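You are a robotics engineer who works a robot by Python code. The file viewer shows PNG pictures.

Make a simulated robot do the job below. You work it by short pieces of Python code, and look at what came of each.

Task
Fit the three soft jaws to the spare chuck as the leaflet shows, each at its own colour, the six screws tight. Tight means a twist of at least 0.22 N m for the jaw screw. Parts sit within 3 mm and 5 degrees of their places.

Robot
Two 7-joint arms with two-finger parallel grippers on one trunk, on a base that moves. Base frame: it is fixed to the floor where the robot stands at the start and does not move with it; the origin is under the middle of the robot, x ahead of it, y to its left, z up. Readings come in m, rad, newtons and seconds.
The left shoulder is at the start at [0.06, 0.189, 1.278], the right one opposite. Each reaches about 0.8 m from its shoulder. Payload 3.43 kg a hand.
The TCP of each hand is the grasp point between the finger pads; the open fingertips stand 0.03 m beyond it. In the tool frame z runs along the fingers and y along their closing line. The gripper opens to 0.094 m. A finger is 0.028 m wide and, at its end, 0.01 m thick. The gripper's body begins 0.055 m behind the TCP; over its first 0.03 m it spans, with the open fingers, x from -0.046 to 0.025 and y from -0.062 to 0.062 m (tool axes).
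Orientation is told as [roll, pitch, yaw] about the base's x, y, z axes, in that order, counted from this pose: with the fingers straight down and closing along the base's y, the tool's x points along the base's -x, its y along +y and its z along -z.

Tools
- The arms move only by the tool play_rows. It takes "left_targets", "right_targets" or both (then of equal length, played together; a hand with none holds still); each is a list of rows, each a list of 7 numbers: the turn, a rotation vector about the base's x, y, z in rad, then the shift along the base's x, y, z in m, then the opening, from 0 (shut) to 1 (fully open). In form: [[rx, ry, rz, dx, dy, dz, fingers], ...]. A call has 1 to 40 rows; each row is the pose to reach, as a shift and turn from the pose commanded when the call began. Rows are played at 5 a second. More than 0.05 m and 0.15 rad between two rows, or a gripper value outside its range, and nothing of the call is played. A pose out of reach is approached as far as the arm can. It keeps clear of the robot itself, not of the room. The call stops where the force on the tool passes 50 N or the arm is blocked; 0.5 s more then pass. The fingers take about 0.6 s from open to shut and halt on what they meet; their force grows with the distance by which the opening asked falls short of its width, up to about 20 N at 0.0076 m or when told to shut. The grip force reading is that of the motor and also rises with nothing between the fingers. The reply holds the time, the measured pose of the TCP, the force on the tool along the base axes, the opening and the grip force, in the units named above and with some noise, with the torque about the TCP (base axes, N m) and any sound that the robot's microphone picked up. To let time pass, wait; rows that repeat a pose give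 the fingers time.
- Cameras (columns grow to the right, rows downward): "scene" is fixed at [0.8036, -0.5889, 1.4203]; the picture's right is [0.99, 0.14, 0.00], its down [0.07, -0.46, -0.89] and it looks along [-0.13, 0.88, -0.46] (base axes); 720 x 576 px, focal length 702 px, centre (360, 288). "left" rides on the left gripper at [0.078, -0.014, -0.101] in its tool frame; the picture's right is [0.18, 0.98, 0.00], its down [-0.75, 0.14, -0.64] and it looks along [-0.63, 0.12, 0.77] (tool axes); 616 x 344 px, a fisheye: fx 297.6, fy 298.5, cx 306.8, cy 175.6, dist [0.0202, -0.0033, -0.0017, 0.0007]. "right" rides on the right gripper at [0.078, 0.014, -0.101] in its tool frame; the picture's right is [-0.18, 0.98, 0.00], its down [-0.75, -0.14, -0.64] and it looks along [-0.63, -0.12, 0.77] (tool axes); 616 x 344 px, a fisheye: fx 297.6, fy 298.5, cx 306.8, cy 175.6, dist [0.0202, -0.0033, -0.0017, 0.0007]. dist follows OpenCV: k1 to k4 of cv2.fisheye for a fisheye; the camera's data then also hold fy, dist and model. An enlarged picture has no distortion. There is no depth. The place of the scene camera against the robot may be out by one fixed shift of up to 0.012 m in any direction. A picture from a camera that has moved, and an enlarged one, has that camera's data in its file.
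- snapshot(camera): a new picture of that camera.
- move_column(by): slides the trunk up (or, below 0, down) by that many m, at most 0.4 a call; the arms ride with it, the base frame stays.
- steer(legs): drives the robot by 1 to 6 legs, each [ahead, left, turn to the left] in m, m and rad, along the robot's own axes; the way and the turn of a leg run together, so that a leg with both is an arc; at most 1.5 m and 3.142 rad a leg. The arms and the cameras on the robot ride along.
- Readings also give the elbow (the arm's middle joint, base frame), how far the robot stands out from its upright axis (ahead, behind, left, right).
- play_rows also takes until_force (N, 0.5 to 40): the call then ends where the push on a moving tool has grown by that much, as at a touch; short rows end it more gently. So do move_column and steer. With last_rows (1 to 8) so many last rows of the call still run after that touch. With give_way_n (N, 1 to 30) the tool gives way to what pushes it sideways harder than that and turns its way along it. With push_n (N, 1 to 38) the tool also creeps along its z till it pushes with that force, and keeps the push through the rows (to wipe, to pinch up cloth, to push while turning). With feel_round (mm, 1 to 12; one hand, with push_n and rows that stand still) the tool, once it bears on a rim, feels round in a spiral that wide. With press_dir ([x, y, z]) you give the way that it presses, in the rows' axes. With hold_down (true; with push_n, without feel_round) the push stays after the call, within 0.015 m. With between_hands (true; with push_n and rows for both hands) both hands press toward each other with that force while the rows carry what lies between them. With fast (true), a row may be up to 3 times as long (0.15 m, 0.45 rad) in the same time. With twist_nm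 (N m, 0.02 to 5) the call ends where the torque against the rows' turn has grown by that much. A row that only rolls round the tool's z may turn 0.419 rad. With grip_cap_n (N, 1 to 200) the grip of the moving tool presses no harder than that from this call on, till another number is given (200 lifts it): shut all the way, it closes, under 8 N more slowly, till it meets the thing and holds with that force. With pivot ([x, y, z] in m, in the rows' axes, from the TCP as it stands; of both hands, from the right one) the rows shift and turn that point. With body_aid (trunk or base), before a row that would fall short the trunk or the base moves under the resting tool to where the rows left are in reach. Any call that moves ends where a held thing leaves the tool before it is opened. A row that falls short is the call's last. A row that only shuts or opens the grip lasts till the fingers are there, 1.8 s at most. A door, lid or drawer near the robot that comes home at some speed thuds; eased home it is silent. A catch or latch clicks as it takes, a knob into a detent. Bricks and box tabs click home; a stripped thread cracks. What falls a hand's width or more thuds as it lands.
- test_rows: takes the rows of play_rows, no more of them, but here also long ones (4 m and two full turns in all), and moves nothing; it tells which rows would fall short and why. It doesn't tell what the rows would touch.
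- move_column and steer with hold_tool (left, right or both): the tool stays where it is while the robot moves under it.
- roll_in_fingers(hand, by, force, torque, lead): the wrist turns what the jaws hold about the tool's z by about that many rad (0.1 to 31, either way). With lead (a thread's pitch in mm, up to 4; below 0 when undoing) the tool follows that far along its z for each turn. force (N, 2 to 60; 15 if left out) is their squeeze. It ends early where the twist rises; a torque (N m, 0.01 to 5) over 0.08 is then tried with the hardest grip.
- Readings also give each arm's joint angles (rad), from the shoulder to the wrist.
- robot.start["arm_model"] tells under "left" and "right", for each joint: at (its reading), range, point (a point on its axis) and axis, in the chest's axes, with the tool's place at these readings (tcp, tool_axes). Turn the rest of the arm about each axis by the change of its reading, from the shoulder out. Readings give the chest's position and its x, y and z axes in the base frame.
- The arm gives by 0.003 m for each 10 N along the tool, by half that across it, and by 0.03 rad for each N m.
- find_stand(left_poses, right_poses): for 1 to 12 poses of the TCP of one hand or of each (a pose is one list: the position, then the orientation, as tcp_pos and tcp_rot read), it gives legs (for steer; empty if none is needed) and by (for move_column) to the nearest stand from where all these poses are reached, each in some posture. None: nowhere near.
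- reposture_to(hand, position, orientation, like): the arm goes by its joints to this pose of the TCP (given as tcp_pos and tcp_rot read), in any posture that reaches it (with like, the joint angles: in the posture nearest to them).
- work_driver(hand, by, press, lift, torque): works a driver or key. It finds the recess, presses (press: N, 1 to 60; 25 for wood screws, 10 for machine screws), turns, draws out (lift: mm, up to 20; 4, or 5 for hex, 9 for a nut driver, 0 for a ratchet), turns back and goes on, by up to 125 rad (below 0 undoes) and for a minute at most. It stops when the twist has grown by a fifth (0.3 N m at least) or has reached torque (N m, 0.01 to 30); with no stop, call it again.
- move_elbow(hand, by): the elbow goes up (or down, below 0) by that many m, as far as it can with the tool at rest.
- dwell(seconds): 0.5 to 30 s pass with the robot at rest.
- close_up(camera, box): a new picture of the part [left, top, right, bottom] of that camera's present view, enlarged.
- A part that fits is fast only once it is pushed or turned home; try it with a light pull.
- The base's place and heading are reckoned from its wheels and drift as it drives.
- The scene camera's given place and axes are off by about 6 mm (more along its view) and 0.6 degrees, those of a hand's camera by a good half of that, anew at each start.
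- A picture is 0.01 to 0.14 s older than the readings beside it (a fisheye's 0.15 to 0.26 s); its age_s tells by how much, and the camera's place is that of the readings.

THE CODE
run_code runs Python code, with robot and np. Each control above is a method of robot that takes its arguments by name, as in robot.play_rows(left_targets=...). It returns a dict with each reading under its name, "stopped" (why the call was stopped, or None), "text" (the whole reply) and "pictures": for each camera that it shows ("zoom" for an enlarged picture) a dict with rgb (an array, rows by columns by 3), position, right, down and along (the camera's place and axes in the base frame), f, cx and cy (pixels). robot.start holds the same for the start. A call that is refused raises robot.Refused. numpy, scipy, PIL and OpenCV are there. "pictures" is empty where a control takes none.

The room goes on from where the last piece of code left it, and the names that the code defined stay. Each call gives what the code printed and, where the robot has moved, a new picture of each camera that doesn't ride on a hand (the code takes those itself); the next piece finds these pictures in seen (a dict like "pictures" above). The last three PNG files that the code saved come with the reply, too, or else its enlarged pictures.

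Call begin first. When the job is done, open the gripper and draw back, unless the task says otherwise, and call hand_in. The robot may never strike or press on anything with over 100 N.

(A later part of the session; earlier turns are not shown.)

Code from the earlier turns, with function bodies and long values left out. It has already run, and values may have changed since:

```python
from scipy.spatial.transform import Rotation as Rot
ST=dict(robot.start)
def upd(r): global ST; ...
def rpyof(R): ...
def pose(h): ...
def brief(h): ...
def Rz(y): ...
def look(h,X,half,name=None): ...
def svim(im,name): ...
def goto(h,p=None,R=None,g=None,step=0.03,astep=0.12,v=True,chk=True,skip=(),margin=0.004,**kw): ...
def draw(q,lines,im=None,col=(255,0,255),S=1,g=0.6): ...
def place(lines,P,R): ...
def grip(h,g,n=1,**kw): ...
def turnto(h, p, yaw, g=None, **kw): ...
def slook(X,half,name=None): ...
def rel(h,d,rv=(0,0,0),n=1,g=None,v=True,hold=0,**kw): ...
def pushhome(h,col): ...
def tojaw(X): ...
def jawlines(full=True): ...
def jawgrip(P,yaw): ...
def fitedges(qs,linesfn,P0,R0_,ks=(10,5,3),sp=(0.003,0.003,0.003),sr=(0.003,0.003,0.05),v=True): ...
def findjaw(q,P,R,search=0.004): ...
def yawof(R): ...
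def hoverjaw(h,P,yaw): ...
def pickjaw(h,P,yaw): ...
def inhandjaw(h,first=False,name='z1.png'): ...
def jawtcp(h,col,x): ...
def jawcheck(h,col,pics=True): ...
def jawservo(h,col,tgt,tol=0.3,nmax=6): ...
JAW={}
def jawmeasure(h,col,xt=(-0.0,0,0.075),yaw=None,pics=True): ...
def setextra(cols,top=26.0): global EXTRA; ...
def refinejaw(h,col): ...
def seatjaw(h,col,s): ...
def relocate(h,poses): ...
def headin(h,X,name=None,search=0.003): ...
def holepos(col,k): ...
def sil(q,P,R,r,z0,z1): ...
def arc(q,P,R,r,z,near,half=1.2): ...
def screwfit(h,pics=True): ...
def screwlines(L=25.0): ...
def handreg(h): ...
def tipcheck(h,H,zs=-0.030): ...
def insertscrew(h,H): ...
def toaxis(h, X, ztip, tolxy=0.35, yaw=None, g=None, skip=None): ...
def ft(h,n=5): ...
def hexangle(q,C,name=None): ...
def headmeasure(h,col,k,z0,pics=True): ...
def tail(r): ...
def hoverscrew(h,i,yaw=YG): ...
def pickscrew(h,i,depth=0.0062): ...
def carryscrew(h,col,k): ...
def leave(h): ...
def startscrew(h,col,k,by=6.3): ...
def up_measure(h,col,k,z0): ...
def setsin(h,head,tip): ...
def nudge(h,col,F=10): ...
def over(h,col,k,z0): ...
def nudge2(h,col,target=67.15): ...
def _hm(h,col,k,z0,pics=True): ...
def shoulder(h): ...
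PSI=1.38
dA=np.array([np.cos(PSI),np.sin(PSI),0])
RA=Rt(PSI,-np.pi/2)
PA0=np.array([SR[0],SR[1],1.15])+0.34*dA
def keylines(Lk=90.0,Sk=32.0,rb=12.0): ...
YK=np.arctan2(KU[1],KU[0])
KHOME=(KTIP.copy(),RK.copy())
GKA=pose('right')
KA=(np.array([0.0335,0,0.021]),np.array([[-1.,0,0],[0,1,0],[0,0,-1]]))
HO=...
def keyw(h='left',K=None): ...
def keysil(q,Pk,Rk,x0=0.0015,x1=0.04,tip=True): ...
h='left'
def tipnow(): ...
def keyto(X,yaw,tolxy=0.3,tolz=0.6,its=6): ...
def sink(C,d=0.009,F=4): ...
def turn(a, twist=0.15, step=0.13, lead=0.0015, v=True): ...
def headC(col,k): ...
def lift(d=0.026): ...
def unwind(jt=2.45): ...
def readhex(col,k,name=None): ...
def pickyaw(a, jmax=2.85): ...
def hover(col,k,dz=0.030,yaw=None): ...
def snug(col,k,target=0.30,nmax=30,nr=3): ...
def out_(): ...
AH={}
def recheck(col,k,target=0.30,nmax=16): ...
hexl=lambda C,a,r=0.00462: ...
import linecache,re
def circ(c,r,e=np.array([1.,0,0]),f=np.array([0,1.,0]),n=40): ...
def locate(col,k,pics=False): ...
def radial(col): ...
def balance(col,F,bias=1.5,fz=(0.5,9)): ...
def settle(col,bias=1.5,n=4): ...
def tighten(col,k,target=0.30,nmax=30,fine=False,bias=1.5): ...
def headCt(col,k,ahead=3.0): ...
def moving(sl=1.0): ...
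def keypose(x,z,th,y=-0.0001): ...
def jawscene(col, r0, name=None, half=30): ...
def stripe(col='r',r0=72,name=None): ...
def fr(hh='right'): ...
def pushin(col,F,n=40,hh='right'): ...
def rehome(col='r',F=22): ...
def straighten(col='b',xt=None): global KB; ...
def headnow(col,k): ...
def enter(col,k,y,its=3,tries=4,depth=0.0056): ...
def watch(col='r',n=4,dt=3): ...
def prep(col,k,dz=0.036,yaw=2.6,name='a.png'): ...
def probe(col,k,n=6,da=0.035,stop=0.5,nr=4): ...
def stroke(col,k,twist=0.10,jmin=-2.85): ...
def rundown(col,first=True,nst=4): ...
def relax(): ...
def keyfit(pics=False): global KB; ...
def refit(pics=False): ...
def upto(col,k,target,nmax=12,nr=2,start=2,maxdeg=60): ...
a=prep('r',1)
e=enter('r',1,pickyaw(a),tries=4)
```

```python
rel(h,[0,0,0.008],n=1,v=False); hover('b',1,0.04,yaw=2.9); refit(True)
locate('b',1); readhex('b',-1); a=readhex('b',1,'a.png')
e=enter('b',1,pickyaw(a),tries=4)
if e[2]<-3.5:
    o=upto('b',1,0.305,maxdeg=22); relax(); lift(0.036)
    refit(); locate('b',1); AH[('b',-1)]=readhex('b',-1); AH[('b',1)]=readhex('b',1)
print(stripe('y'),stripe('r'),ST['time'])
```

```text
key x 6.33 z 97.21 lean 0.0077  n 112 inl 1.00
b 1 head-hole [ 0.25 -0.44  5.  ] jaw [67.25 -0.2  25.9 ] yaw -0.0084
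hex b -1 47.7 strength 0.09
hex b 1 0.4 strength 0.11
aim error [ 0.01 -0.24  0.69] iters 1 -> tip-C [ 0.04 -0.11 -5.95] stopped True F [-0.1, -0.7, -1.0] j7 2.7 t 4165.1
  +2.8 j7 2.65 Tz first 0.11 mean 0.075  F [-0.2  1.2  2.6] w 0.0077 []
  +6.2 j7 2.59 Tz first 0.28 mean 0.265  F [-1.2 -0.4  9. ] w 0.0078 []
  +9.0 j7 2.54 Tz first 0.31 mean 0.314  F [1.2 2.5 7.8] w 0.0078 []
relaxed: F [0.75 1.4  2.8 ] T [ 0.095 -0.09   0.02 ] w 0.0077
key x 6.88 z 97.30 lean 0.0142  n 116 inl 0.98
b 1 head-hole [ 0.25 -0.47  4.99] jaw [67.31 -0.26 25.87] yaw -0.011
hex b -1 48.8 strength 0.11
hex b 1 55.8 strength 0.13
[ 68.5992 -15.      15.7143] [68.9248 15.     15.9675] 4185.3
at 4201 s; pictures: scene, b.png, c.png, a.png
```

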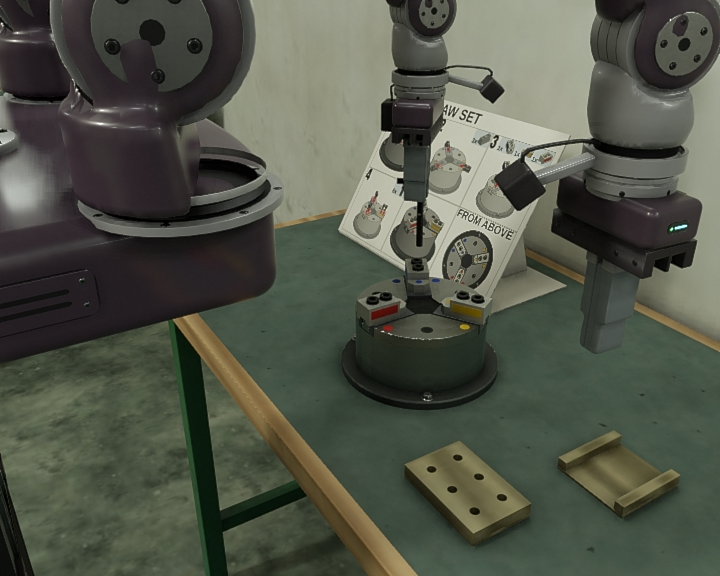

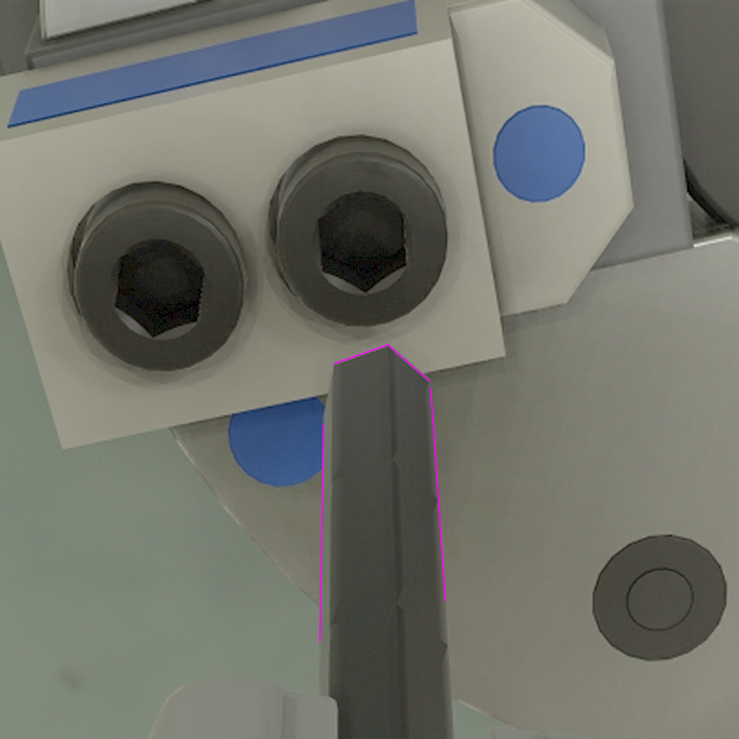

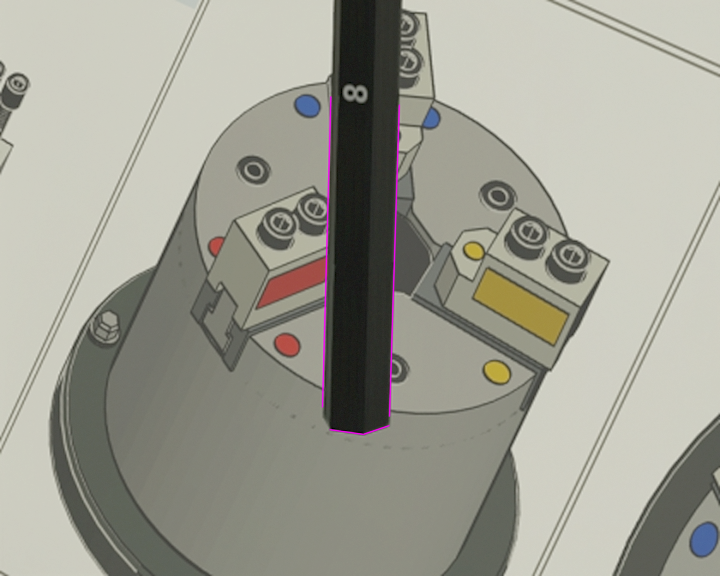

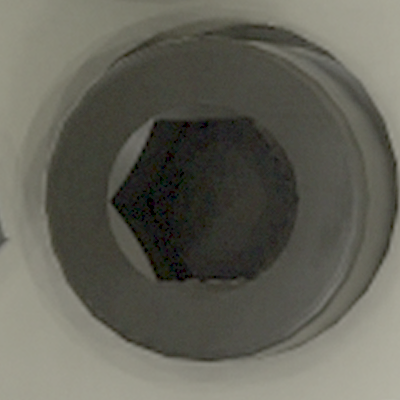

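```python
hover('b',-1,0.036); locate('b',-1); a=readhex('b',-1,'a.png')
e=enter('b',-1,pickyaw(a),tries=4)
if e[2]<-3.5:
    o=upto('b',-1,0.29,maxdeg=20); relax(); lift(0.036)
    refit(); locate('b',1); AH[('b',-1)]=readhex('b',-1); AH[('b',1)]=readhex('b',1); print('t',ST['time'])
    rel(h,[0,0,0.008],n=1,v=False); hover('y',1,0.04,yaw=2.6)
    locate('y',1); readhex('y',-1); readhex('y',1)
print(stripe('y'), stripe('r'), ST['time'])
```

```text
b -1 head-hole [ 0.06 -0.57  4.93] jaw [67.34 -0.26 25.87] yaw -0.0105
hex b -1 46.2 strength 0.13
aim error [-0.25  0.51  0.  ] iters 3 -> tip-C [ 0.17  0.18 -5.44] stopped False F [-0.1, 0.4, -0.6] j7 2.389 t 4231.9
  +3.4 j7 2.33 Tz first 0.05 mean 0.085  F [-1.  -0.6  5.2] w 0.0079 []
  +5.1 j7 2.29 Tz first 0.27 mean 0.260  F [-0.3 -1.   9.5] w 0.0080 []
  +8.2 j7 2.24 Tz first 0.34 mean 0.294  F [-0.8  0.  17.7] w 0.0080 []
relaxed: F [-0.85  0.2   1.95] T [0.02  0.045 0.04 ] w 0.0079
key x 6.82 z 97.36 lean 0.0092  n 112 inl 1.00
b 1 head-hole [ 0.21 -0.56  5.04] jaw [67.36 -0.29 25.88] yaw -0.0125
hex b -1 43.5 strength 0.14
hex b 1 54.8 strength 0.12
t 4252.4
y 1 head-hole [-0.7   0.07  4.9 ] jaw [67.57 -0.09 25.84] yaw -0.0079
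hex y -1 52.2 strength 0.17
hex y 1 50.0 strength 0.17
[ 68.6259 -15.      15.7082] [68.9235 15.     15.9674] 4270.7
at 4283 s; pictures: scene, a.png
```

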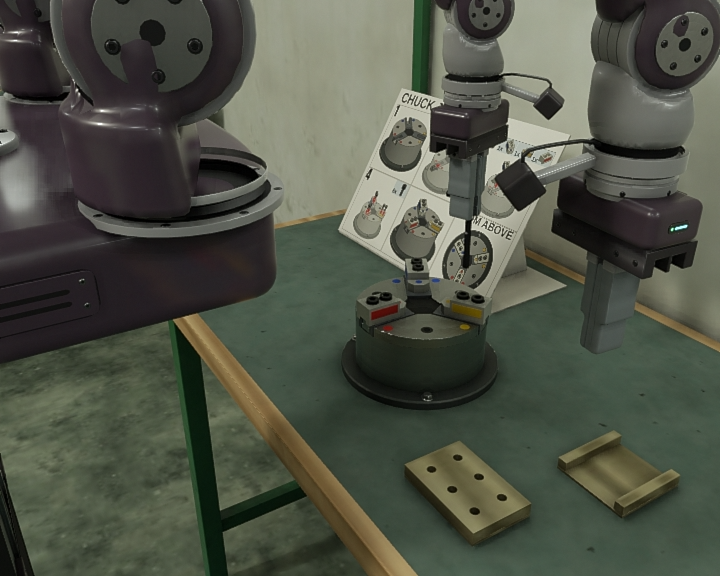

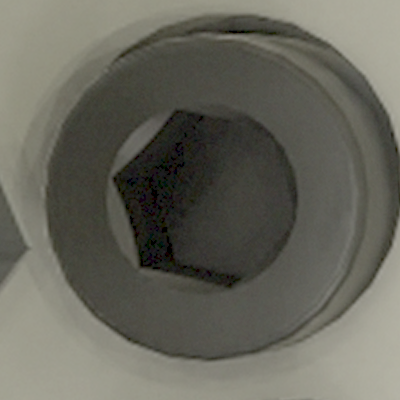

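```python
a=prep('y',-1); e=enter('y',-1,pickyaw(a),tries=4)
if e[2]<-3.5:
    o=upto('y',-1,0.29,maxdeg=18); relax(); lift(0.036)
    a=prep('y',1); e=enter('y',1,pickyaw(a),tries=4)
    if e[2]<-3.5:
        o=upto('y',1,0.305,maxdeg=16); relax(); lift(0.036)
        refit(); locate('y',1); AH[('y',-1)]=readhex('y',-1); AH[('y',1)]=readhex('y',1)
print(stripe('y'), stripe('r'), ST['time'])
```

```text
key x 6.91 z 97.23 lean 0.0074  n 112 inl 0.99
y -1 head-hole [-0.63  0.13  4.98] jaw [67.59 -0.17 25.87] yaw -0.0066
hex y -1 51.7 strength 0.19
aim error [0.12 0.32 0.54] iters 3 -> tip-C [-0.1  -0.04 -5.4 ] stopped False F [1.3, 0.0, -1.0] j7 2.786 t 4320.5
  +3.4 j7 2.73 Tz first 0.09 mean 0.060  F [ 2.4  0.1 -0.2] w 0.0075 []
  +5.5 j7 2.69 Tz first 0.31 mean 0.272  F [-0.6 -0.2 -1.2] w 0.0080 []
  +8.9 j7 2.62 Tz first 0.36 mean 0.296  F [0.  0.  3.5] w 0.0079 []
relaxed: F [ 0.   -0.85 -0.65] T [-0.105 -0.035  0.025] w 0.0074
key x 6.34 z 98.23 lean -0.0010  n 63 inl 0.90
y 1 head-hole [-0.67  0.01  4.9 ] jaw [67.56 -0.17 25.86] yaw -0.0109
hex y 1 50.1 strength 0.14
aim error [-0.06  0.38  0.53] iters 2 -> tip-C [-0.2   0.4  -1.16] stopped True F [0.5, -0.6, 0.8] j7 2.726 t 4374.5
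aim error [-0.03  1.01 -0.19] iters 3 -> tip-C [ 0.96  0.2  -1.25] stopped True F [-0.5, 0.1, 1.1] j7 2.726 t 4397.6
  deeper [ 1.49  0.59 -1.26]
[ 68.5685 -15.      15.7023] [68.9291 15.     15.9735] 4403.0
at 4407 s; pictures: scene, a.png
```

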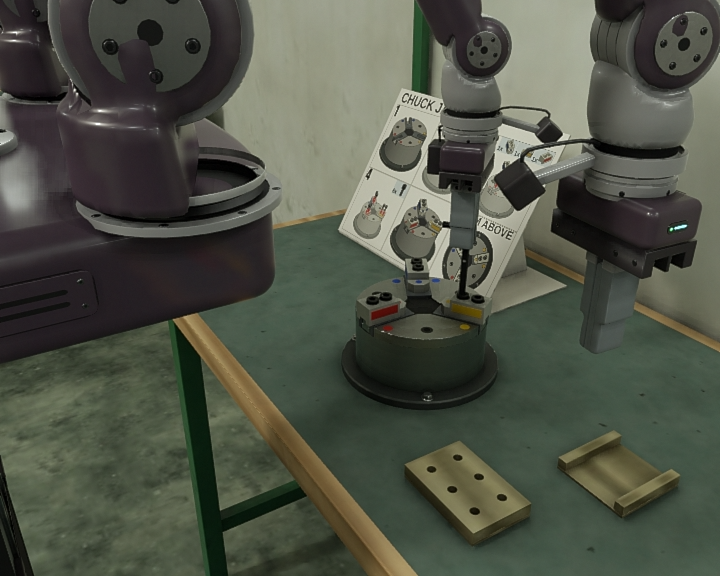

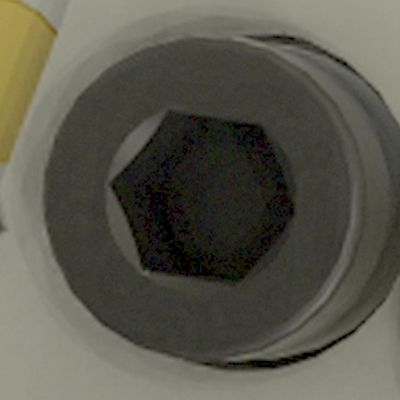

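```python
rel(h,[0,0,0.030],n=3,v=False,hold=1); KB=keypose(0.0069,0.0972,0.007,-0.00015)
goto('right',np.array([0.93,-0.10,1.15]),Rz(0.9),step=0.04,v=False)
refit(True); a=readhex('y',1); e=enter('y',1,pickyaw(a),tries=4)
if e[2]<-3.5:
    o=upto('y',1,0.305,maxdeg=16); relax(); lift(0.036)
    refit(); locate('y',1); AH[('y',-1)]=readhex('y',-1); AH[('y',1)]=readhex('y',1)
print(stripe('y'), stripe('r'), ST['time'])
```

```text
key x 4.95 z 97.45 lean -0.0221  n 58 inl 0.95
hex y 1 49.3 strength 0.14
aim error [-0.58 -0.18  0.1 ] iters 3 -> tip-C [ 0.36  0.45 -0.46] stopped True F [-0.2, -0.1, 1.7] j7 2.721 t 4441.3
aim error [-0.02  0.05 -0.5 ] iters 2 -> tip-C [ 0.59 -0.13 -1.89] stopped True F [0.5, -0.2, 1.9] j7 2.721 t 4458.8
  deeper [ 0.66  0.38 -4.75]
  +2.7 j7 2.67 Tz first 0.19 mean 0.120  F [-1.5  0.8  1.1] w 0.0079 []
  +5.3 j7 2.62 Tz first 0.27 mean 0.264  F [-1.8 -0.4  3.3] w 0.0080 []
  +9.6 j7 2.54 Tz first 0.28 mean 0.306  F [-0.6  0.   5.1] w 0.0078 []
relaxed: F [-0.95 -0.05  5.55] T [0.065 0.05  0.03 ] w 0.0076
key x 4.34 z 98.06 lean -0.0182  n 112 inl 0.96
y 1 head-hole [-0.63 -0.01  4.95] jaw [67.53 -0.24 25.89] yaw -0.0121
hex y -1 47.5 strength 0.14
hex y 1 45.6 strength 0.16
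[ 68.5054 -15.      15.6884] [68.9313 15.     15.9761] 4487.9
at 4504 s; pictures: scene, b.png, c.png
```

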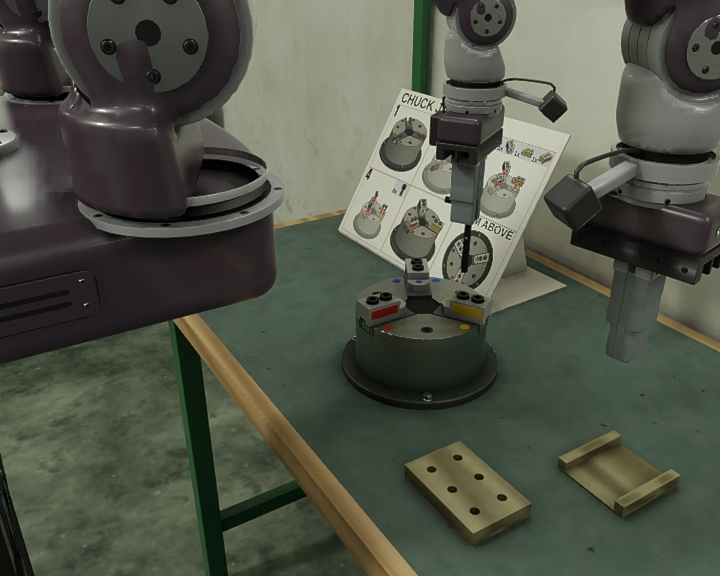

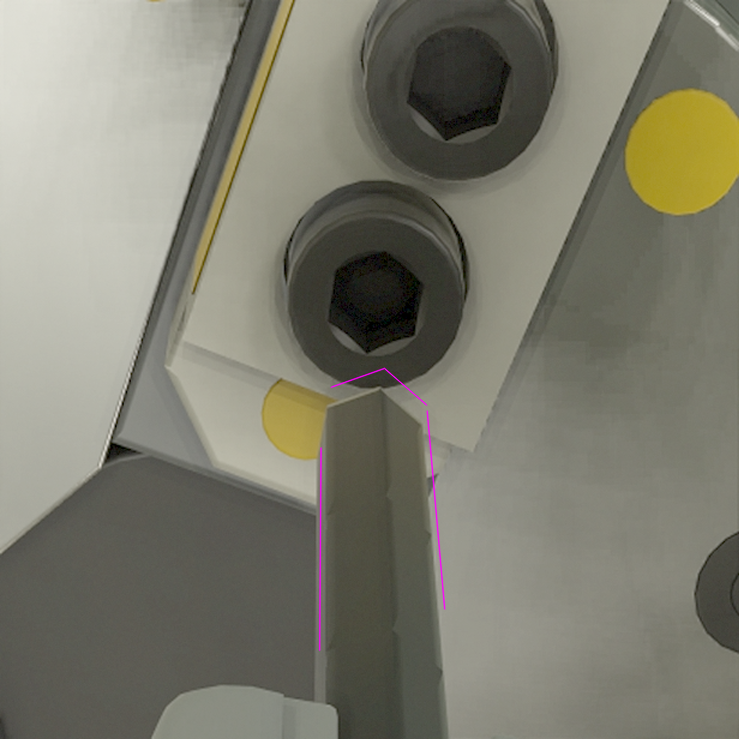

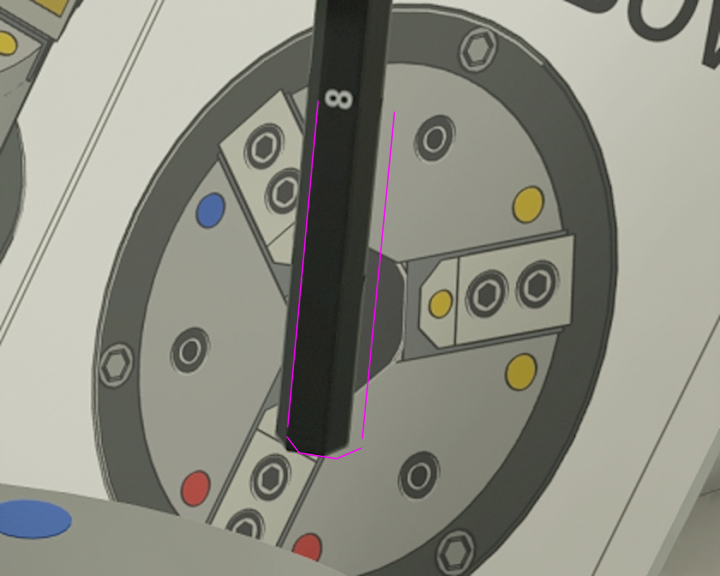

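```python
print({k:round(float(np.degrees(v)),1) for k,v in AH.items()})
rel(h,[0,0,0.008],n=1,v=False); hover('r',1,0.044,yaw=2.6); locate('r',1); readhex('r',-1); readhex('r',1); print(ST['time'])
hover('b',1,0.044,yaw=2.9); locate('b',1); readhex('b',-1); readhex('b',1); print(ST['time'])
refit(True)
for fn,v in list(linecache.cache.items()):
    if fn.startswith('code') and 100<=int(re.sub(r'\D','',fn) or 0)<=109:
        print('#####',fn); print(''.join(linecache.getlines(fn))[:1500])
```

```text
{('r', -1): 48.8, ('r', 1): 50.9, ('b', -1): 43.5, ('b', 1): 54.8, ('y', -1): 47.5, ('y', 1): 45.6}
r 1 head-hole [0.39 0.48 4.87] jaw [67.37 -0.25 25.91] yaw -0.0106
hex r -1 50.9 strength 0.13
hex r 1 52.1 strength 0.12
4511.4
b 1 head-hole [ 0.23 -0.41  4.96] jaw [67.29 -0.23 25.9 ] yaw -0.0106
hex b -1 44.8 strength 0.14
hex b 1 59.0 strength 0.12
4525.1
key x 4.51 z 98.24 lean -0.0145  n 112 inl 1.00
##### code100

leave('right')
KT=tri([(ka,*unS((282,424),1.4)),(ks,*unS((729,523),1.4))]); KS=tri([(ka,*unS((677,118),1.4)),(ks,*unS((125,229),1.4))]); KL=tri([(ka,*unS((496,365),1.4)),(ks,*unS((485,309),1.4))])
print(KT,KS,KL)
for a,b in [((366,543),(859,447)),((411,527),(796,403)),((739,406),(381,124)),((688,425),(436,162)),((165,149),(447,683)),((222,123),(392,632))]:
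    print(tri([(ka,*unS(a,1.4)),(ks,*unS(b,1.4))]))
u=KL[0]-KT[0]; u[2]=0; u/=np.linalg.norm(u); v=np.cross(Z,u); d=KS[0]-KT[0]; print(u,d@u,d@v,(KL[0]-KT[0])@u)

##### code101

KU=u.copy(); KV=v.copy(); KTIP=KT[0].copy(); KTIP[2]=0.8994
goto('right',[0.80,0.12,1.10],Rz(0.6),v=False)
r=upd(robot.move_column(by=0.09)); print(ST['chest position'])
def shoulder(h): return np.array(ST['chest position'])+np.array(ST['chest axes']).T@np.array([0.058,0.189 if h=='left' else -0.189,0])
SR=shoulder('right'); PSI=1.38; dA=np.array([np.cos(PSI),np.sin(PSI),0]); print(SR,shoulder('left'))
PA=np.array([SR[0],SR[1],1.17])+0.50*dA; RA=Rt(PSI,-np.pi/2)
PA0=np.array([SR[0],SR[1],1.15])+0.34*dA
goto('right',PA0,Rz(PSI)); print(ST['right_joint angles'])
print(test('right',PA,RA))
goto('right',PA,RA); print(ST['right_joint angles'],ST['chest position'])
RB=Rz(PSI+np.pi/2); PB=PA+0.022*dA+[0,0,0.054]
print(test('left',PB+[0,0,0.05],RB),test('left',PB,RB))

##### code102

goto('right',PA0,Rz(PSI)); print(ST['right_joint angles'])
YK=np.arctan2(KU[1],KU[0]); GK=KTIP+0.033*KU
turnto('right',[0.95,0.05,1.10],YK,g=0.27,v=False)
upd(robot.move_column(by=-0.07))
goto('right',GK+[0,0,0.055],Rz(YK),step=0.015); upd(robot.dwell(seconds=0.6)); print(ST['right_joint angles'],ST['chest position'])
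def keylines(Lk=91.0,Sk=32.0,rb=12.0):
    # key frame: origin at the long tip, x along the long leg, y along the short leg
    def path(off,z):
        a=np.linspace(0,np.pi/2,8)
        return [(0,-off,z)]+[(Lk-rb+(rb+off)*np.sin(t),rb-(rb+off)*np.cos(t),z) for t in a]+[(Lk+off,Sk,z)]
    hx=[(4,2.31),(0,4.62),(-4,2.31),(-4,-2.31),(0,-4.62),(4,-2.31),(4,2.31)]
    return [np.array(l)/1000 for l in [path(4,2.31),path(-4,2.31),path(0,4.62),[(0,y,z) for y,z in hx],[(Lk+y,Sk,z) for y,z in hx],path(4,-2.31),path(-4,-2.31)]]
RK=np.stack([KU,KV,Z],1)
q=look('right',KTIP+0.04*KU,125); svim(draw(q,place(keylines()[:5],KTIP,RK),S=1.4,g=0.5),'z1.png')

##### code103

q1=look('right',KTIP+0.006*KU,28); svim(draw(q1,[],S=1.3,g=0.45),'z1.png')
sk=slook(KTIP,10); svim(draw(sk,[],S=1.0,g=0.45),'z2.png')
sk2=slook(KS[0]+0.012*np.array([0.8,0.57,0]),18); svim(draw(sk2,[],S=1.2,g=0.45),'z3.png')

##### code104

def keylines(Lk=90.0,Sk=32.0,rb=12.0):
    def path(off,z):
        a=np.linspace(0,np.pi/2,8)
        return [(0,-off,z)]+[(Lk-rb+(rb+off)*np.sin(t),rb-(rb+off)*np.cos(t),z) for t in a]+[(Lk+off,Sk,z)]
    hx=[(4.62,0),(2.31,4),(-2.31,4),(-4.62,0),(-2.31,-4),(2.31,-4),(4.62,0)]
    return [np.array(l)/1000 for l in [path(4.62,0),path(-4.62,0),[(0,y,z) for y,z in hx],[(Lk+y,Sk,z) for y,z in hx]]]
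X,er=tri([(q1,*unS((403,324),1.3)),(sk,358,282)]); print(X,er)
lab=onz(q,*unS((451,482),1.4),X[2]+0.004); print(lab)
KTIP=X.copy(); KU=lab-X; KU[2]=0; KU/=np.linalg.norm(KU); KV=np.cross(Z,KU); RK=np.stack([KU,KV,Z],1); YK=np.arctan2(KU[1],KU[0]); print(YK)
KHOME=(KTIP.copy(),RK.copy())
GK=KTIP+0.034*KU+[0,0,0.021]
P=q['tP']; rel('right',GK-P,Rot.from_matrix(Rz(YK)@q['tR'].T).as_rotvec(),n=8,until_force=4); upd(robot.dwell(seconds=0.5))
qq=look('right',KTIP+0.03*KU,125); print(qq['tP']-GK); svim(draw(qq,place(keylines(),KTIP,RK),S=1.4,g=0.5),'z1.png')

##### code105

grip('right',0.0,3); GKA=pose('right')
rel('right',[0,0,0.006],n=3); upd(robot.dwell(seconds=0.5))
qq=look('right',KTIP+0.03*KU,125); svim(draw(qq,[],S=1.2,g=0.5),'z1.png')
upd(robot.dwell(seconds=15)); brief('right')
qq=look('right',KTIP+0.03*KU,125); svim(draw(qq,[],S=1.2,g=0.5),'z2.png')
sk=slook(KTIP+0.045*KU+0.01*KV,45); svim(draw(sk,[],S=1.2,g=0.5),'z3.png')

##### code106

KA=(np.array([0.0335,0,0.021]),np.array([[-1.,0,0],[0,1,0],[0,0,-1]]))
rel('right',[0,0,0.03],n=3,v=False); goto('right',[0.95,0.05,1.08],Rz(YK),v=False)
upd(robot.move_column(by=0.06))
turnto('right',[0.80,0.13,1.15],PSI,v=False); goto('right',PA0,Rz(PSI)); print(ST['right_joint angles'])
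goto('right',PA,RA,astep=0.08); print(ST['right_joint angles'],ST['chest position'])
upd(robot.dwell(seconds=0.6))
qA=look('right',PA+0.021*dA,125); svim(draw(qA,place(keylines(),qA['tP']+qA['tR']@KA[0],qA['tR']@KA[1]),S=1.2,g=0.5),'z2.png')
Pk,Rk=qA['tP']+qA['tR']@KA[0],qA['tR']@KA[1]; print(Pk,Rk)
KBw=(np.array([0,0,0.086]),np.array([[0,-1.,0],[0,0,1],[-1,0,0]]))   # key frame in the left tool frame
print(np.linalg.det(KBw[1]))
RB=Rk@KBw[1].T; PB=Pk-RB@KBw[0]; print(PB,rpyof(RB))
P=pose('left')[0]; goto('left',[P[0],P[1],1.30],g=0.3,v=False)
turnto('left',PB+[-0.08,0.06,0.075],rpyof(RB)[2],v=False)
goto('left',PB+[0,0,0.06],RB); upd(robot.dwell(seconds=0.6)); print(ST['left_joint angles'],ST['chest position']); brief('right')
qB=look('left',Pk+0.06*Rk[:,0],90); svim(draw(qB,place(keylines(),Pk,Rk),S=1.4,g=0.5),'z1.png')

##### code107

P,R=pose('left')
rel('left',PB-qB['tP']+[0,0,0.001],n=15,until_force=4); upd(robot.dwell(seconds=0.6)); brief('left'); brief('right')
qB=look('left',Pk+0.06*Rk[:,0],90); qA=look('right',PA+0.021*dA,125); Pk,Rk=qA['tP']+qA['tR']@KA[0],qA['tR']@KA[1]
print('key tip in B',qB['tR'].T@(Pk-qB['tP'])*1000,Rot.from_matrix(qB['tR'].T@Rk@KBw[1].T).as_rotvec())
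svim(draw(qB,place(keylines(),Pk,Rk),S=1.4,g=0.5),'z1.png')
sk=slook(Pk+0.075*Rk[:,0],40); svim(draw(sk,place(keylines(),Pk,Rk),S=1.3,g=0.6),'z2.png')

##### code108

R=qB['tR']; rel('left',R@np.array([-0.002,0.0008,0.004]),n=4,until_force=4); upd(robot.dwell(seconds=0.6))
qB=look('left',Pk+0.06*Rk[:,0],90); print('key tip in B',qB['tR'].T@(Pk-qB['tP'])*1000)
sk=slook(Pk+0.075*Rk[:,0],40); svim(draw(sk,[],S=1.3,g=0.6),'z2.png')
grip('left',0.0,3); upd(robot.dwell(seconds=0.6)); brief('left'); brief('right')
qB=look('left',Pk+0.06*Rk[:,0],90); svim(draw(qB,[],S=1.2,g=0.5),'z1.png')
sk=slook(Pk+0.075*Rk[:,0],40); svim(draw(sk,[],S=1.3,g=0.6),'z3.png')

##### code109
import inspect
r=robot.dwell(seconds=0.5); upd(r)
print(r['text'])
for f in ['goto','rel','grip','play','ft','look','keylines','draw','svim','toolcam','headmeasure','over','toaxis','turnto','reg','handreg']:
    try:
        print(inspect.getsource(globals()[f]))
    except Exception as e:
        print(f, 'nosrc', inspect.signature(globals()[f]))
at 4538 s; pictures: scene, b.png, c.png
```

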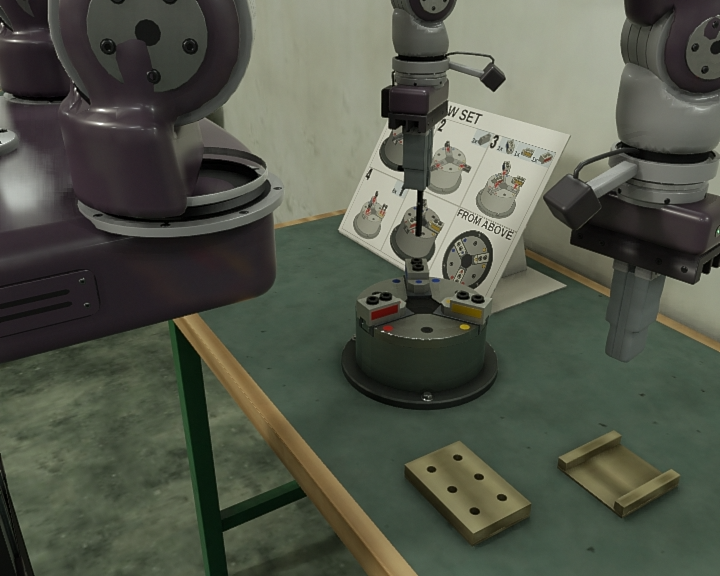

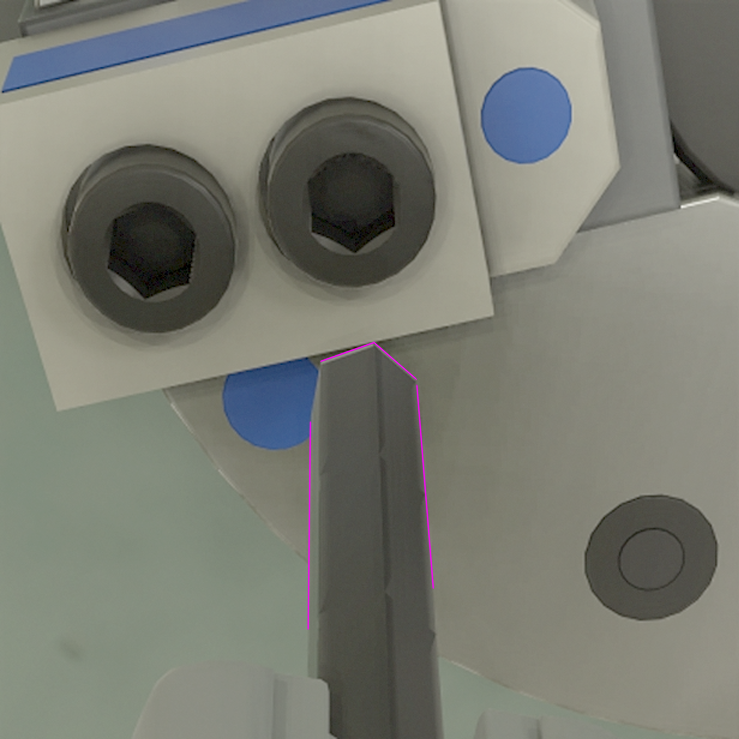

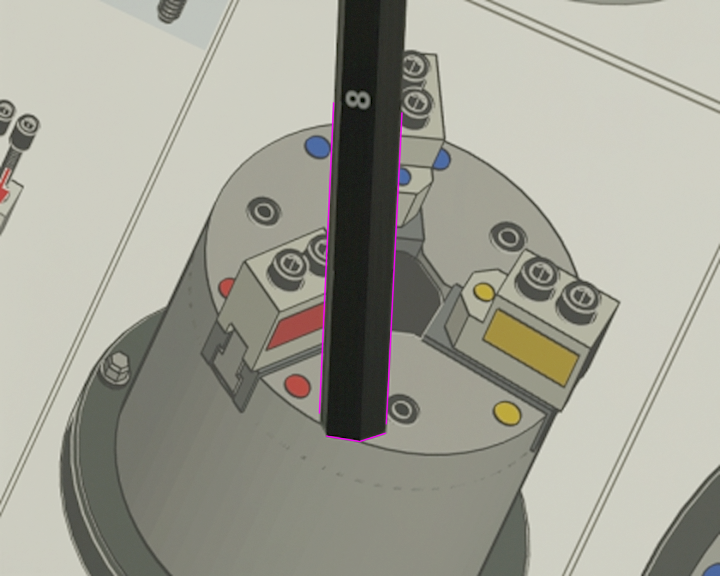

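```python
PLh,RLh=HO['L']; K0=keypose(0.0012,0.0973,0.0,-0.00015)
PkH,RkH=PLh+RLh@K0[0],RLh@K0[1]
Rl=RkH@KB[1].T; Pl=PkH-Rl@KB[0]; print(Pl,rpyof(Rl))
goto('left',Pl,Rl,step=0.03)
goto('right',np.array([0.80,0.06,1.15]),Rz(PSI),g=0.35,step=0.04,v=False); goto('right',PA0,Rz(PSI),step=0.04,v=False); print(ST['right_joint angles'])
goto('right',HO['R'][0]-dA*0.06,RA,astep=0.1); print(ST['right_joint angles']); upd(robot.dwell(seconds=0.5)); brief('left')
Pk,Rk=keyw('left'); qr=look('right',Pk+[0,0,0.045],100); svim(draw(qr,place(keylines(),Pk,Rk)),'b.png')
P,R=pose('right'); print('tip in right tool',R.T@(Pk-P)*1000,Rot.from_matrix(R.T@Rk@KA[1].T).as_rotvec())
```

```text
[0.7057 0.3337 1.2352] [0.003  0.0135 2.947 ]
left t 4543.3 p [0.7044 0.3365 1.2352] rpy [0.005 0.014 2.944] F [0.4, -0.1, -0.4] T [0.03, -0.01, 0.0] w 0.0076 gf 20.1 stop: None
[-0.703, 0.489, 0.307, 1.99, -0.007, 0.36, 0.01]
right t 4552.8 p [0.6958 0.2506 1.1666] rpy [ 1.722 -1.568 -0.34 ] F [0.5, -0.2, 0.0] T [0.07, 0.0, 0.01] w 0.0334 gf 0.1 stop: None
[-0.702, 0.574, 1.093, 1.63, 0.0, -1.728, 0.003]
left t 4553.6 p [0.7036 0.3387 1.2344] rpy [0.005 0.014 2.944] F [-0.1, 1.1, 0.2] T [-0.04, -0.01, 0.01] w 0.0076 gf 20.4 stop: None
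tip in right tool [29.9457  2.5745 87.6098] [ 0.0089  0.0034 -0.003 ]
at 4555 s; pictures: scene, b.png
```

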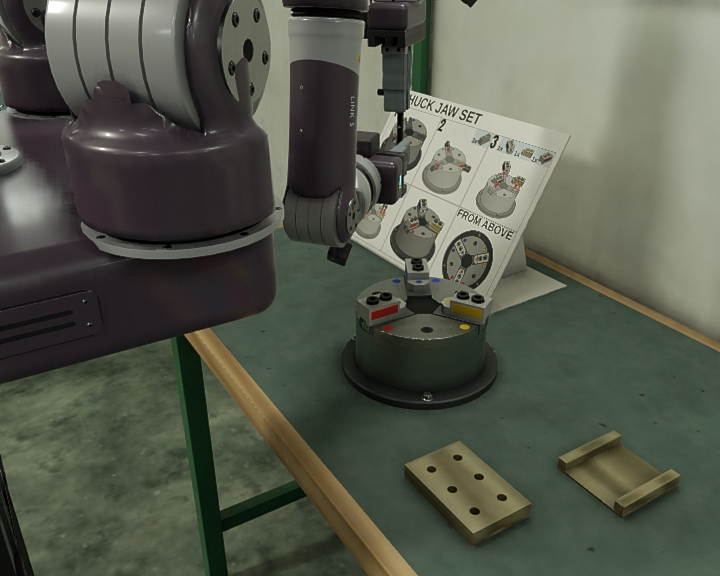

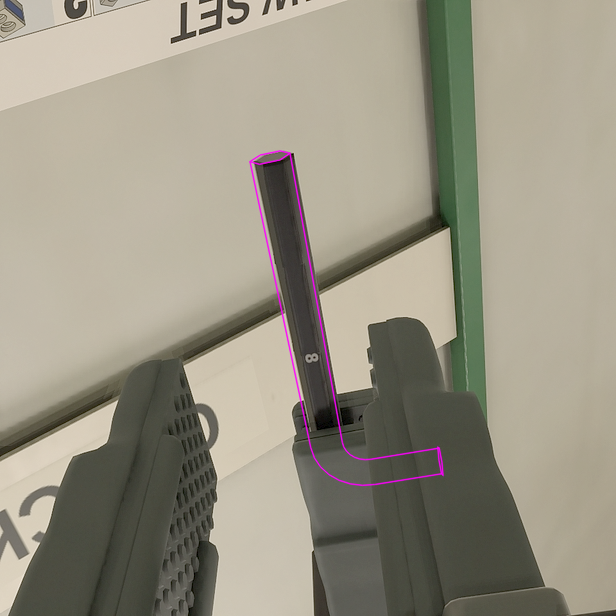

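```python
P,R=pose('right'); t=R.T@(Pk-P); d=R@(t-KA[0]+np.array([0,0.0005,0]))
rel('right',d*np.array([1,1,1])-dA*0.02,n=5,v=False,until_force=6,hold=2)
upd(robot.dwell(seconds=0.5)); Pk,Rk=keyw('left'); P,R=pose('right'); t=R.T@(Pk-P); print('tip in right',t*1000)
rel('right',R@(t-KA[0]+np.array([0,0.0005,0])),n=5,v=False,until_force=5,hold=2)
upd(robot.dwell(seconds=0.5)); Pk,Rk=keyw('left'); P,R=pose('right'); t=R.T@(Pk-P); print('tip in right',t*1000); brief('right'); brief('left')
qr=look('right',Pk+[0,0,0.03],100); svim(draw(qr,place(keylines(),qr['tP']+qr['tR']@KA[0],qr['tR']@KA[1])),'b.png')
```

```text
tip in right [35.6766 -0.8723 40.5454]
tip in right [33.8378  0.0741 19.2732]
right t 4565.3 p [0.7058 0.3184 1.1701] rpy [ 1.084 -1.567  0.299] F [-0.5, 0.2, 0.1] T [0.02, -0.02, 0.02] w 0.0334 gf 0.0 stop: None
left t 4565.3 p [0.7035 0.3388 1.2344] rpy [0.005 0.014 2.944] F [-0.1, 0.1, -0.3] T [0.03, -0.02, -0.01] w 0.0076 gf 20.2 stop: None
at 4567 s; pictures: scene, b.png
```

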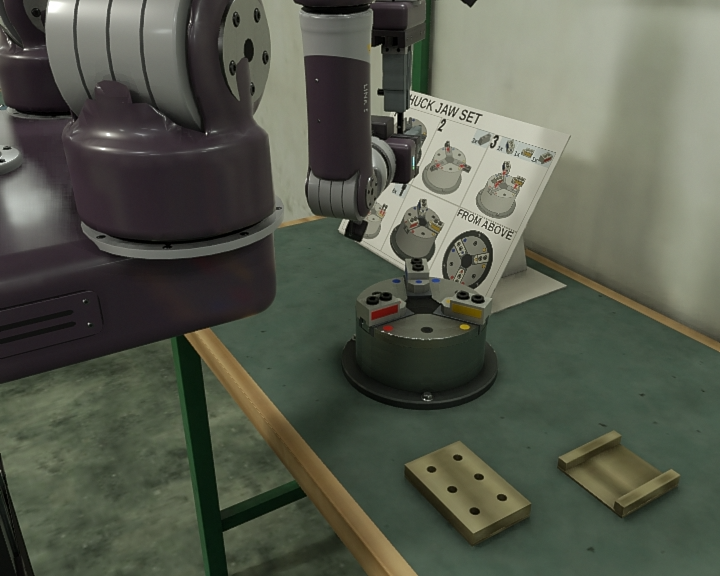

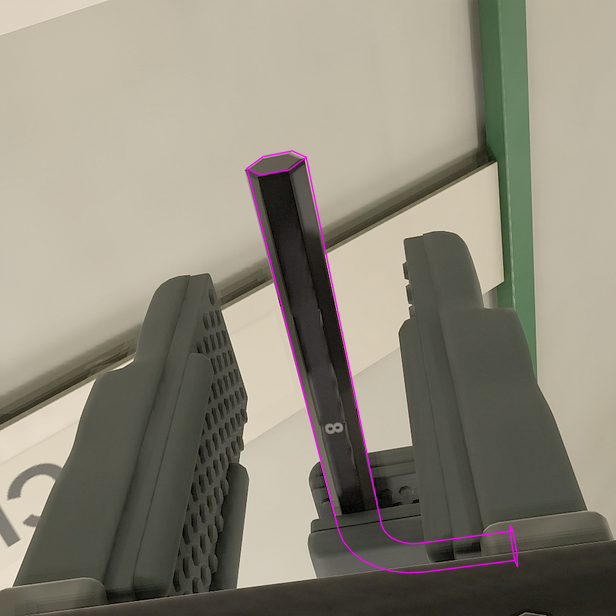

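```python
grip('right',0.0,3); brief('left')
if 0.0074<ST['right_gripper_width']<0.0096:
    grip('left',0.3,2); rel('left',[0,0,0.05],n=4,until_force=5); goto('left',np.array([0.63,0.39,1.29]),Rz(2.4),step=0.04)
    brief('right')
    P,R=pose('right'); qr=look('right',P+R@[0.01,0,0.021],100); svim(draw(qr,place(keylines(),qr['tP']+qr['tR']@KA[0],qr['tR']@KA[1])),'b.png')
    svim(draw(slook(P+[0,0,0.02],55),place(keylines(),qr['tP']+qr['tR']@KA[0],qr['tR']@KA[1])),'c.png')
```

```text
right t 4571.4 p [0.7062 0.3188 1.1701] rpy [-0.114 -1.569  1.497] F [0.2, 0.2, 0.3] T [0.0, -0.1, 0.04] w 0.0082 gf 19.9 stop: None
left t 4571.4 p [0.7036 0.3388 1.2344] rpy [0.005 0.014 2.944] F [0.9, -0.4, 0.1] T [0.0, 0.06, -0.01] w 0.0076 gf 20.1 stop: None
left t 4573.4 p [0.7051 0.3376 1.2341] rpy [0.007 0.011 2.946] F [-0.9, 0.2, 0.4] T [0.01, 0.02, 0.0] w 0.0286 gf 0.1 stop: None
left t 4576.2 p [0.7064 0.337  1.2849] rpy [0.004 0.013 2.944] F [-0.4, 0.3, -0.4] T [0.01, 0.01, 0.01] w 0.0286 gf 0.0 stop: None
left t 4578.5 p [0.6282 0.3897 1.2888] rpy [0.004 0.001 2.403] F [-0.5, 0.4, 0.7] T [0.01, 0.01, -0.02] w 0.0286 gf 0.0 stop: None
right t 4578.5 p [0.7058 0.3181 1.1701] rpy [ 0.741 -1.568  0.642] F [0.5, -0.1, -0.5] T [-0.02, -0.02, -0.01] w 0.0082 gf 20.3 stop: None
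at 4581 s; pictures: scene, b.png, c.png
```

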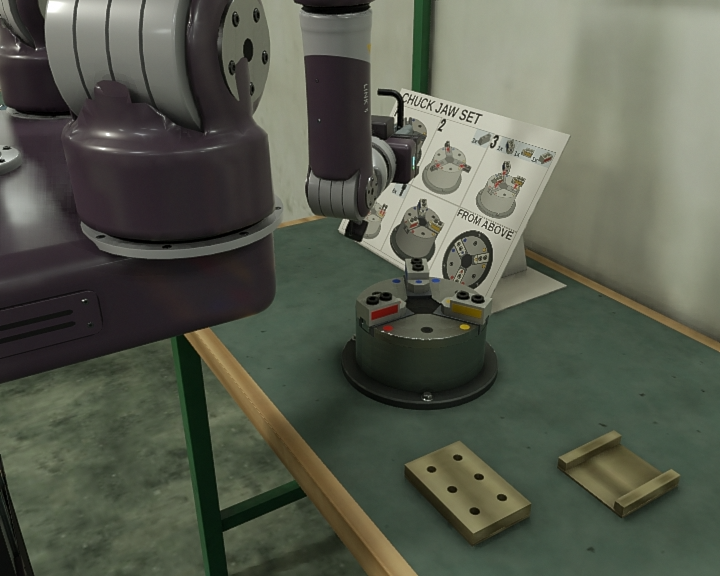

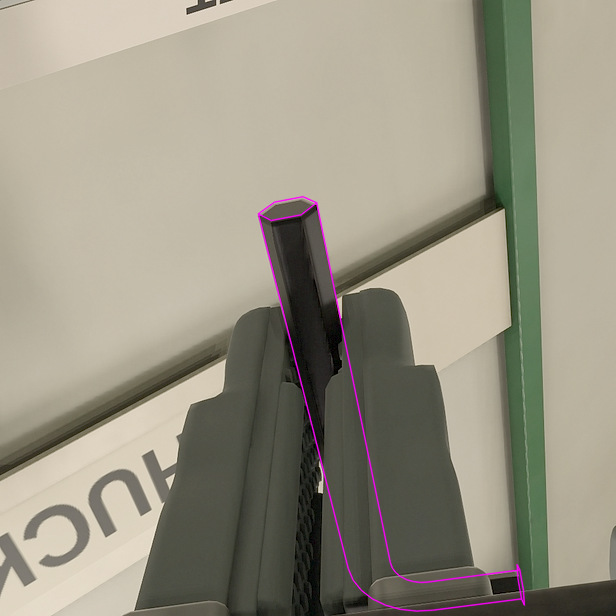

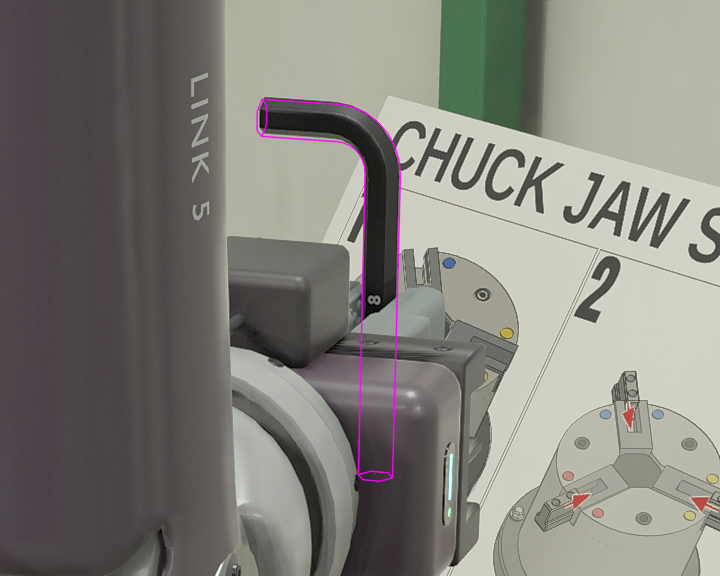

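```python
goto('right',PA0,Rz(PSI),astep=0.08); print(ST['right_joint angles'])
goto('right',np.array([0.80,0.11,1.15]),Rz(PSI),v=False)
turnto('right',[0.95,0.05,1.10],YK,v=False)
upd(robot.move_column(by=1.305-ST['chest position'][2])); print(ST['chest position'])
goto('right',GKA[0]+[0,0,0.025],GKA[1],step=0.015); upd(robot.dwell(seconds=0.5)); brief('left')
qq=look('right',KHOME[0]+0.03*KHOME[1][:,0],125); Pk,Rk=qq['tP']+qq['tR']@KA[0],qq['tR']@KA[1]
svim(draw(qq,place(keylines(),*KHOME),draw(qq,place(keylines(),Pk,Rk)),col=(0,255,255)),'b.png')
sk=slook(KHOME[0]+0.045*KHOME[1][:,0]+[0,0,0.01],60); svim(draw(sk,place(keylines(),*KHOME),draw(sk,place(keylines(),Pk,Rk)),col=(0,255,255)),'c.png'); print(Pk-KHOME[0])
```

```text
right t 4589.5 p [0.677  0.1527 1.1501] rpy [-0.005 -0.003  1.384] F [-0.2, 0.7, 0.0] T [-0.03, -0.02, -0.03] w 0.0082 gf 20.8 stop: None
[-0.705, 0.342, 0.487, 1.885, -0.009, 0.422, 0.01]
[0.4491, -0.0703, 1.3048]
right t 4599.7 p [1.0013 0.0313 0.9447] rpy [0.001 0.01  2.208] F [0.0, 0.7, 0.1] T [0.02, -0.02, -0.04] w 0.0082 gf 20.1 stop: None
left t 4600.5 p [0.6282 0.3878 1.2358] rpy [ 0.004 -0.001  2.406] F [0.6, 0.6, -0.9] T [0.01, 0.0, -0.01] w 0.0286 gf 0.0 stop: None
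[0.0013 0.0022 0.0242]
at 4603 s; pictures: scene, b.png, c.png
```

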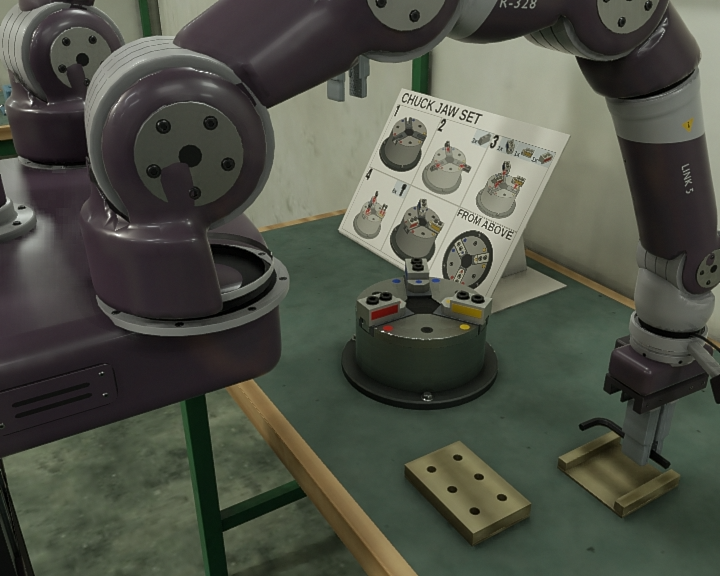

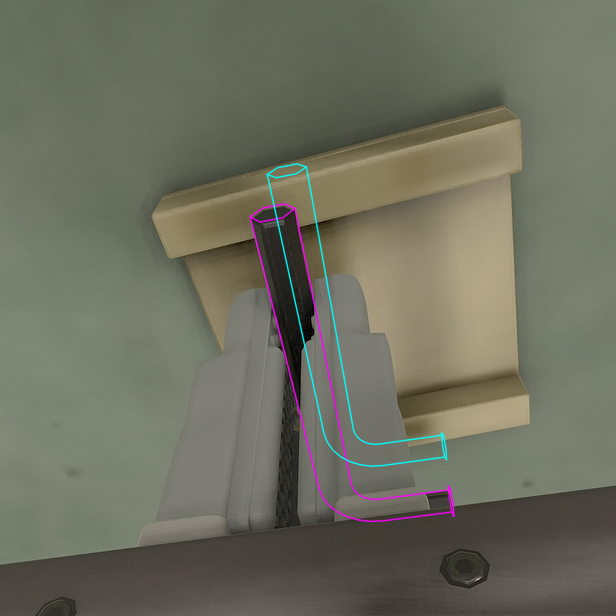

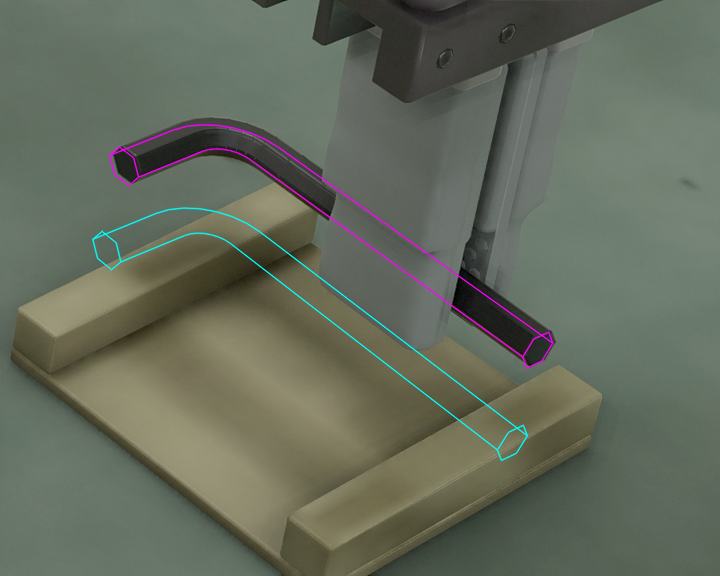

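```python
d=KHOME[0]-Pk
rel('right',d+[0,0,0.004],n=5,until_force=3,v=False)
rel('right',[0,0,-0.007],n=10,until_force=2.5)
print(ft('right',1))
qq=look('right',KHOME[0]+0.03*KHOME[1][:,0],125); Pk,Rk=qq['tP']+qq['tR']@KA[0],qq['tR']@KA[1]; print(Pk-KHOME[0])
sk=slook(KHOME[0]+0.045*KHOME[1][:,0]+[0,0,0.01],60); svim(draw(sk,place(keylines(),*KHOME),col=(0,255,255)),'c.png')
```

```text
right t 4610.9 p [0.9992 0.0312 0.9201] rpy [0.003 0.01  2.208] F [0.5, 0.0, 0.1] T [0.05, -0.01, 0.02] w 0.0082 gf 20.0 stop: stopped in row 10 (right hand): the force on the tool changed by as much as was asked; the commanded pose now lies on the row's line, as far along as the tool got
(array([-0.7,  0.1,  0.2]), array([ 0.01, -0.01,  0.02]))
[-0.0008  0.0003 -0.0001]
at 4614 s; pictures: scene, c.png
```

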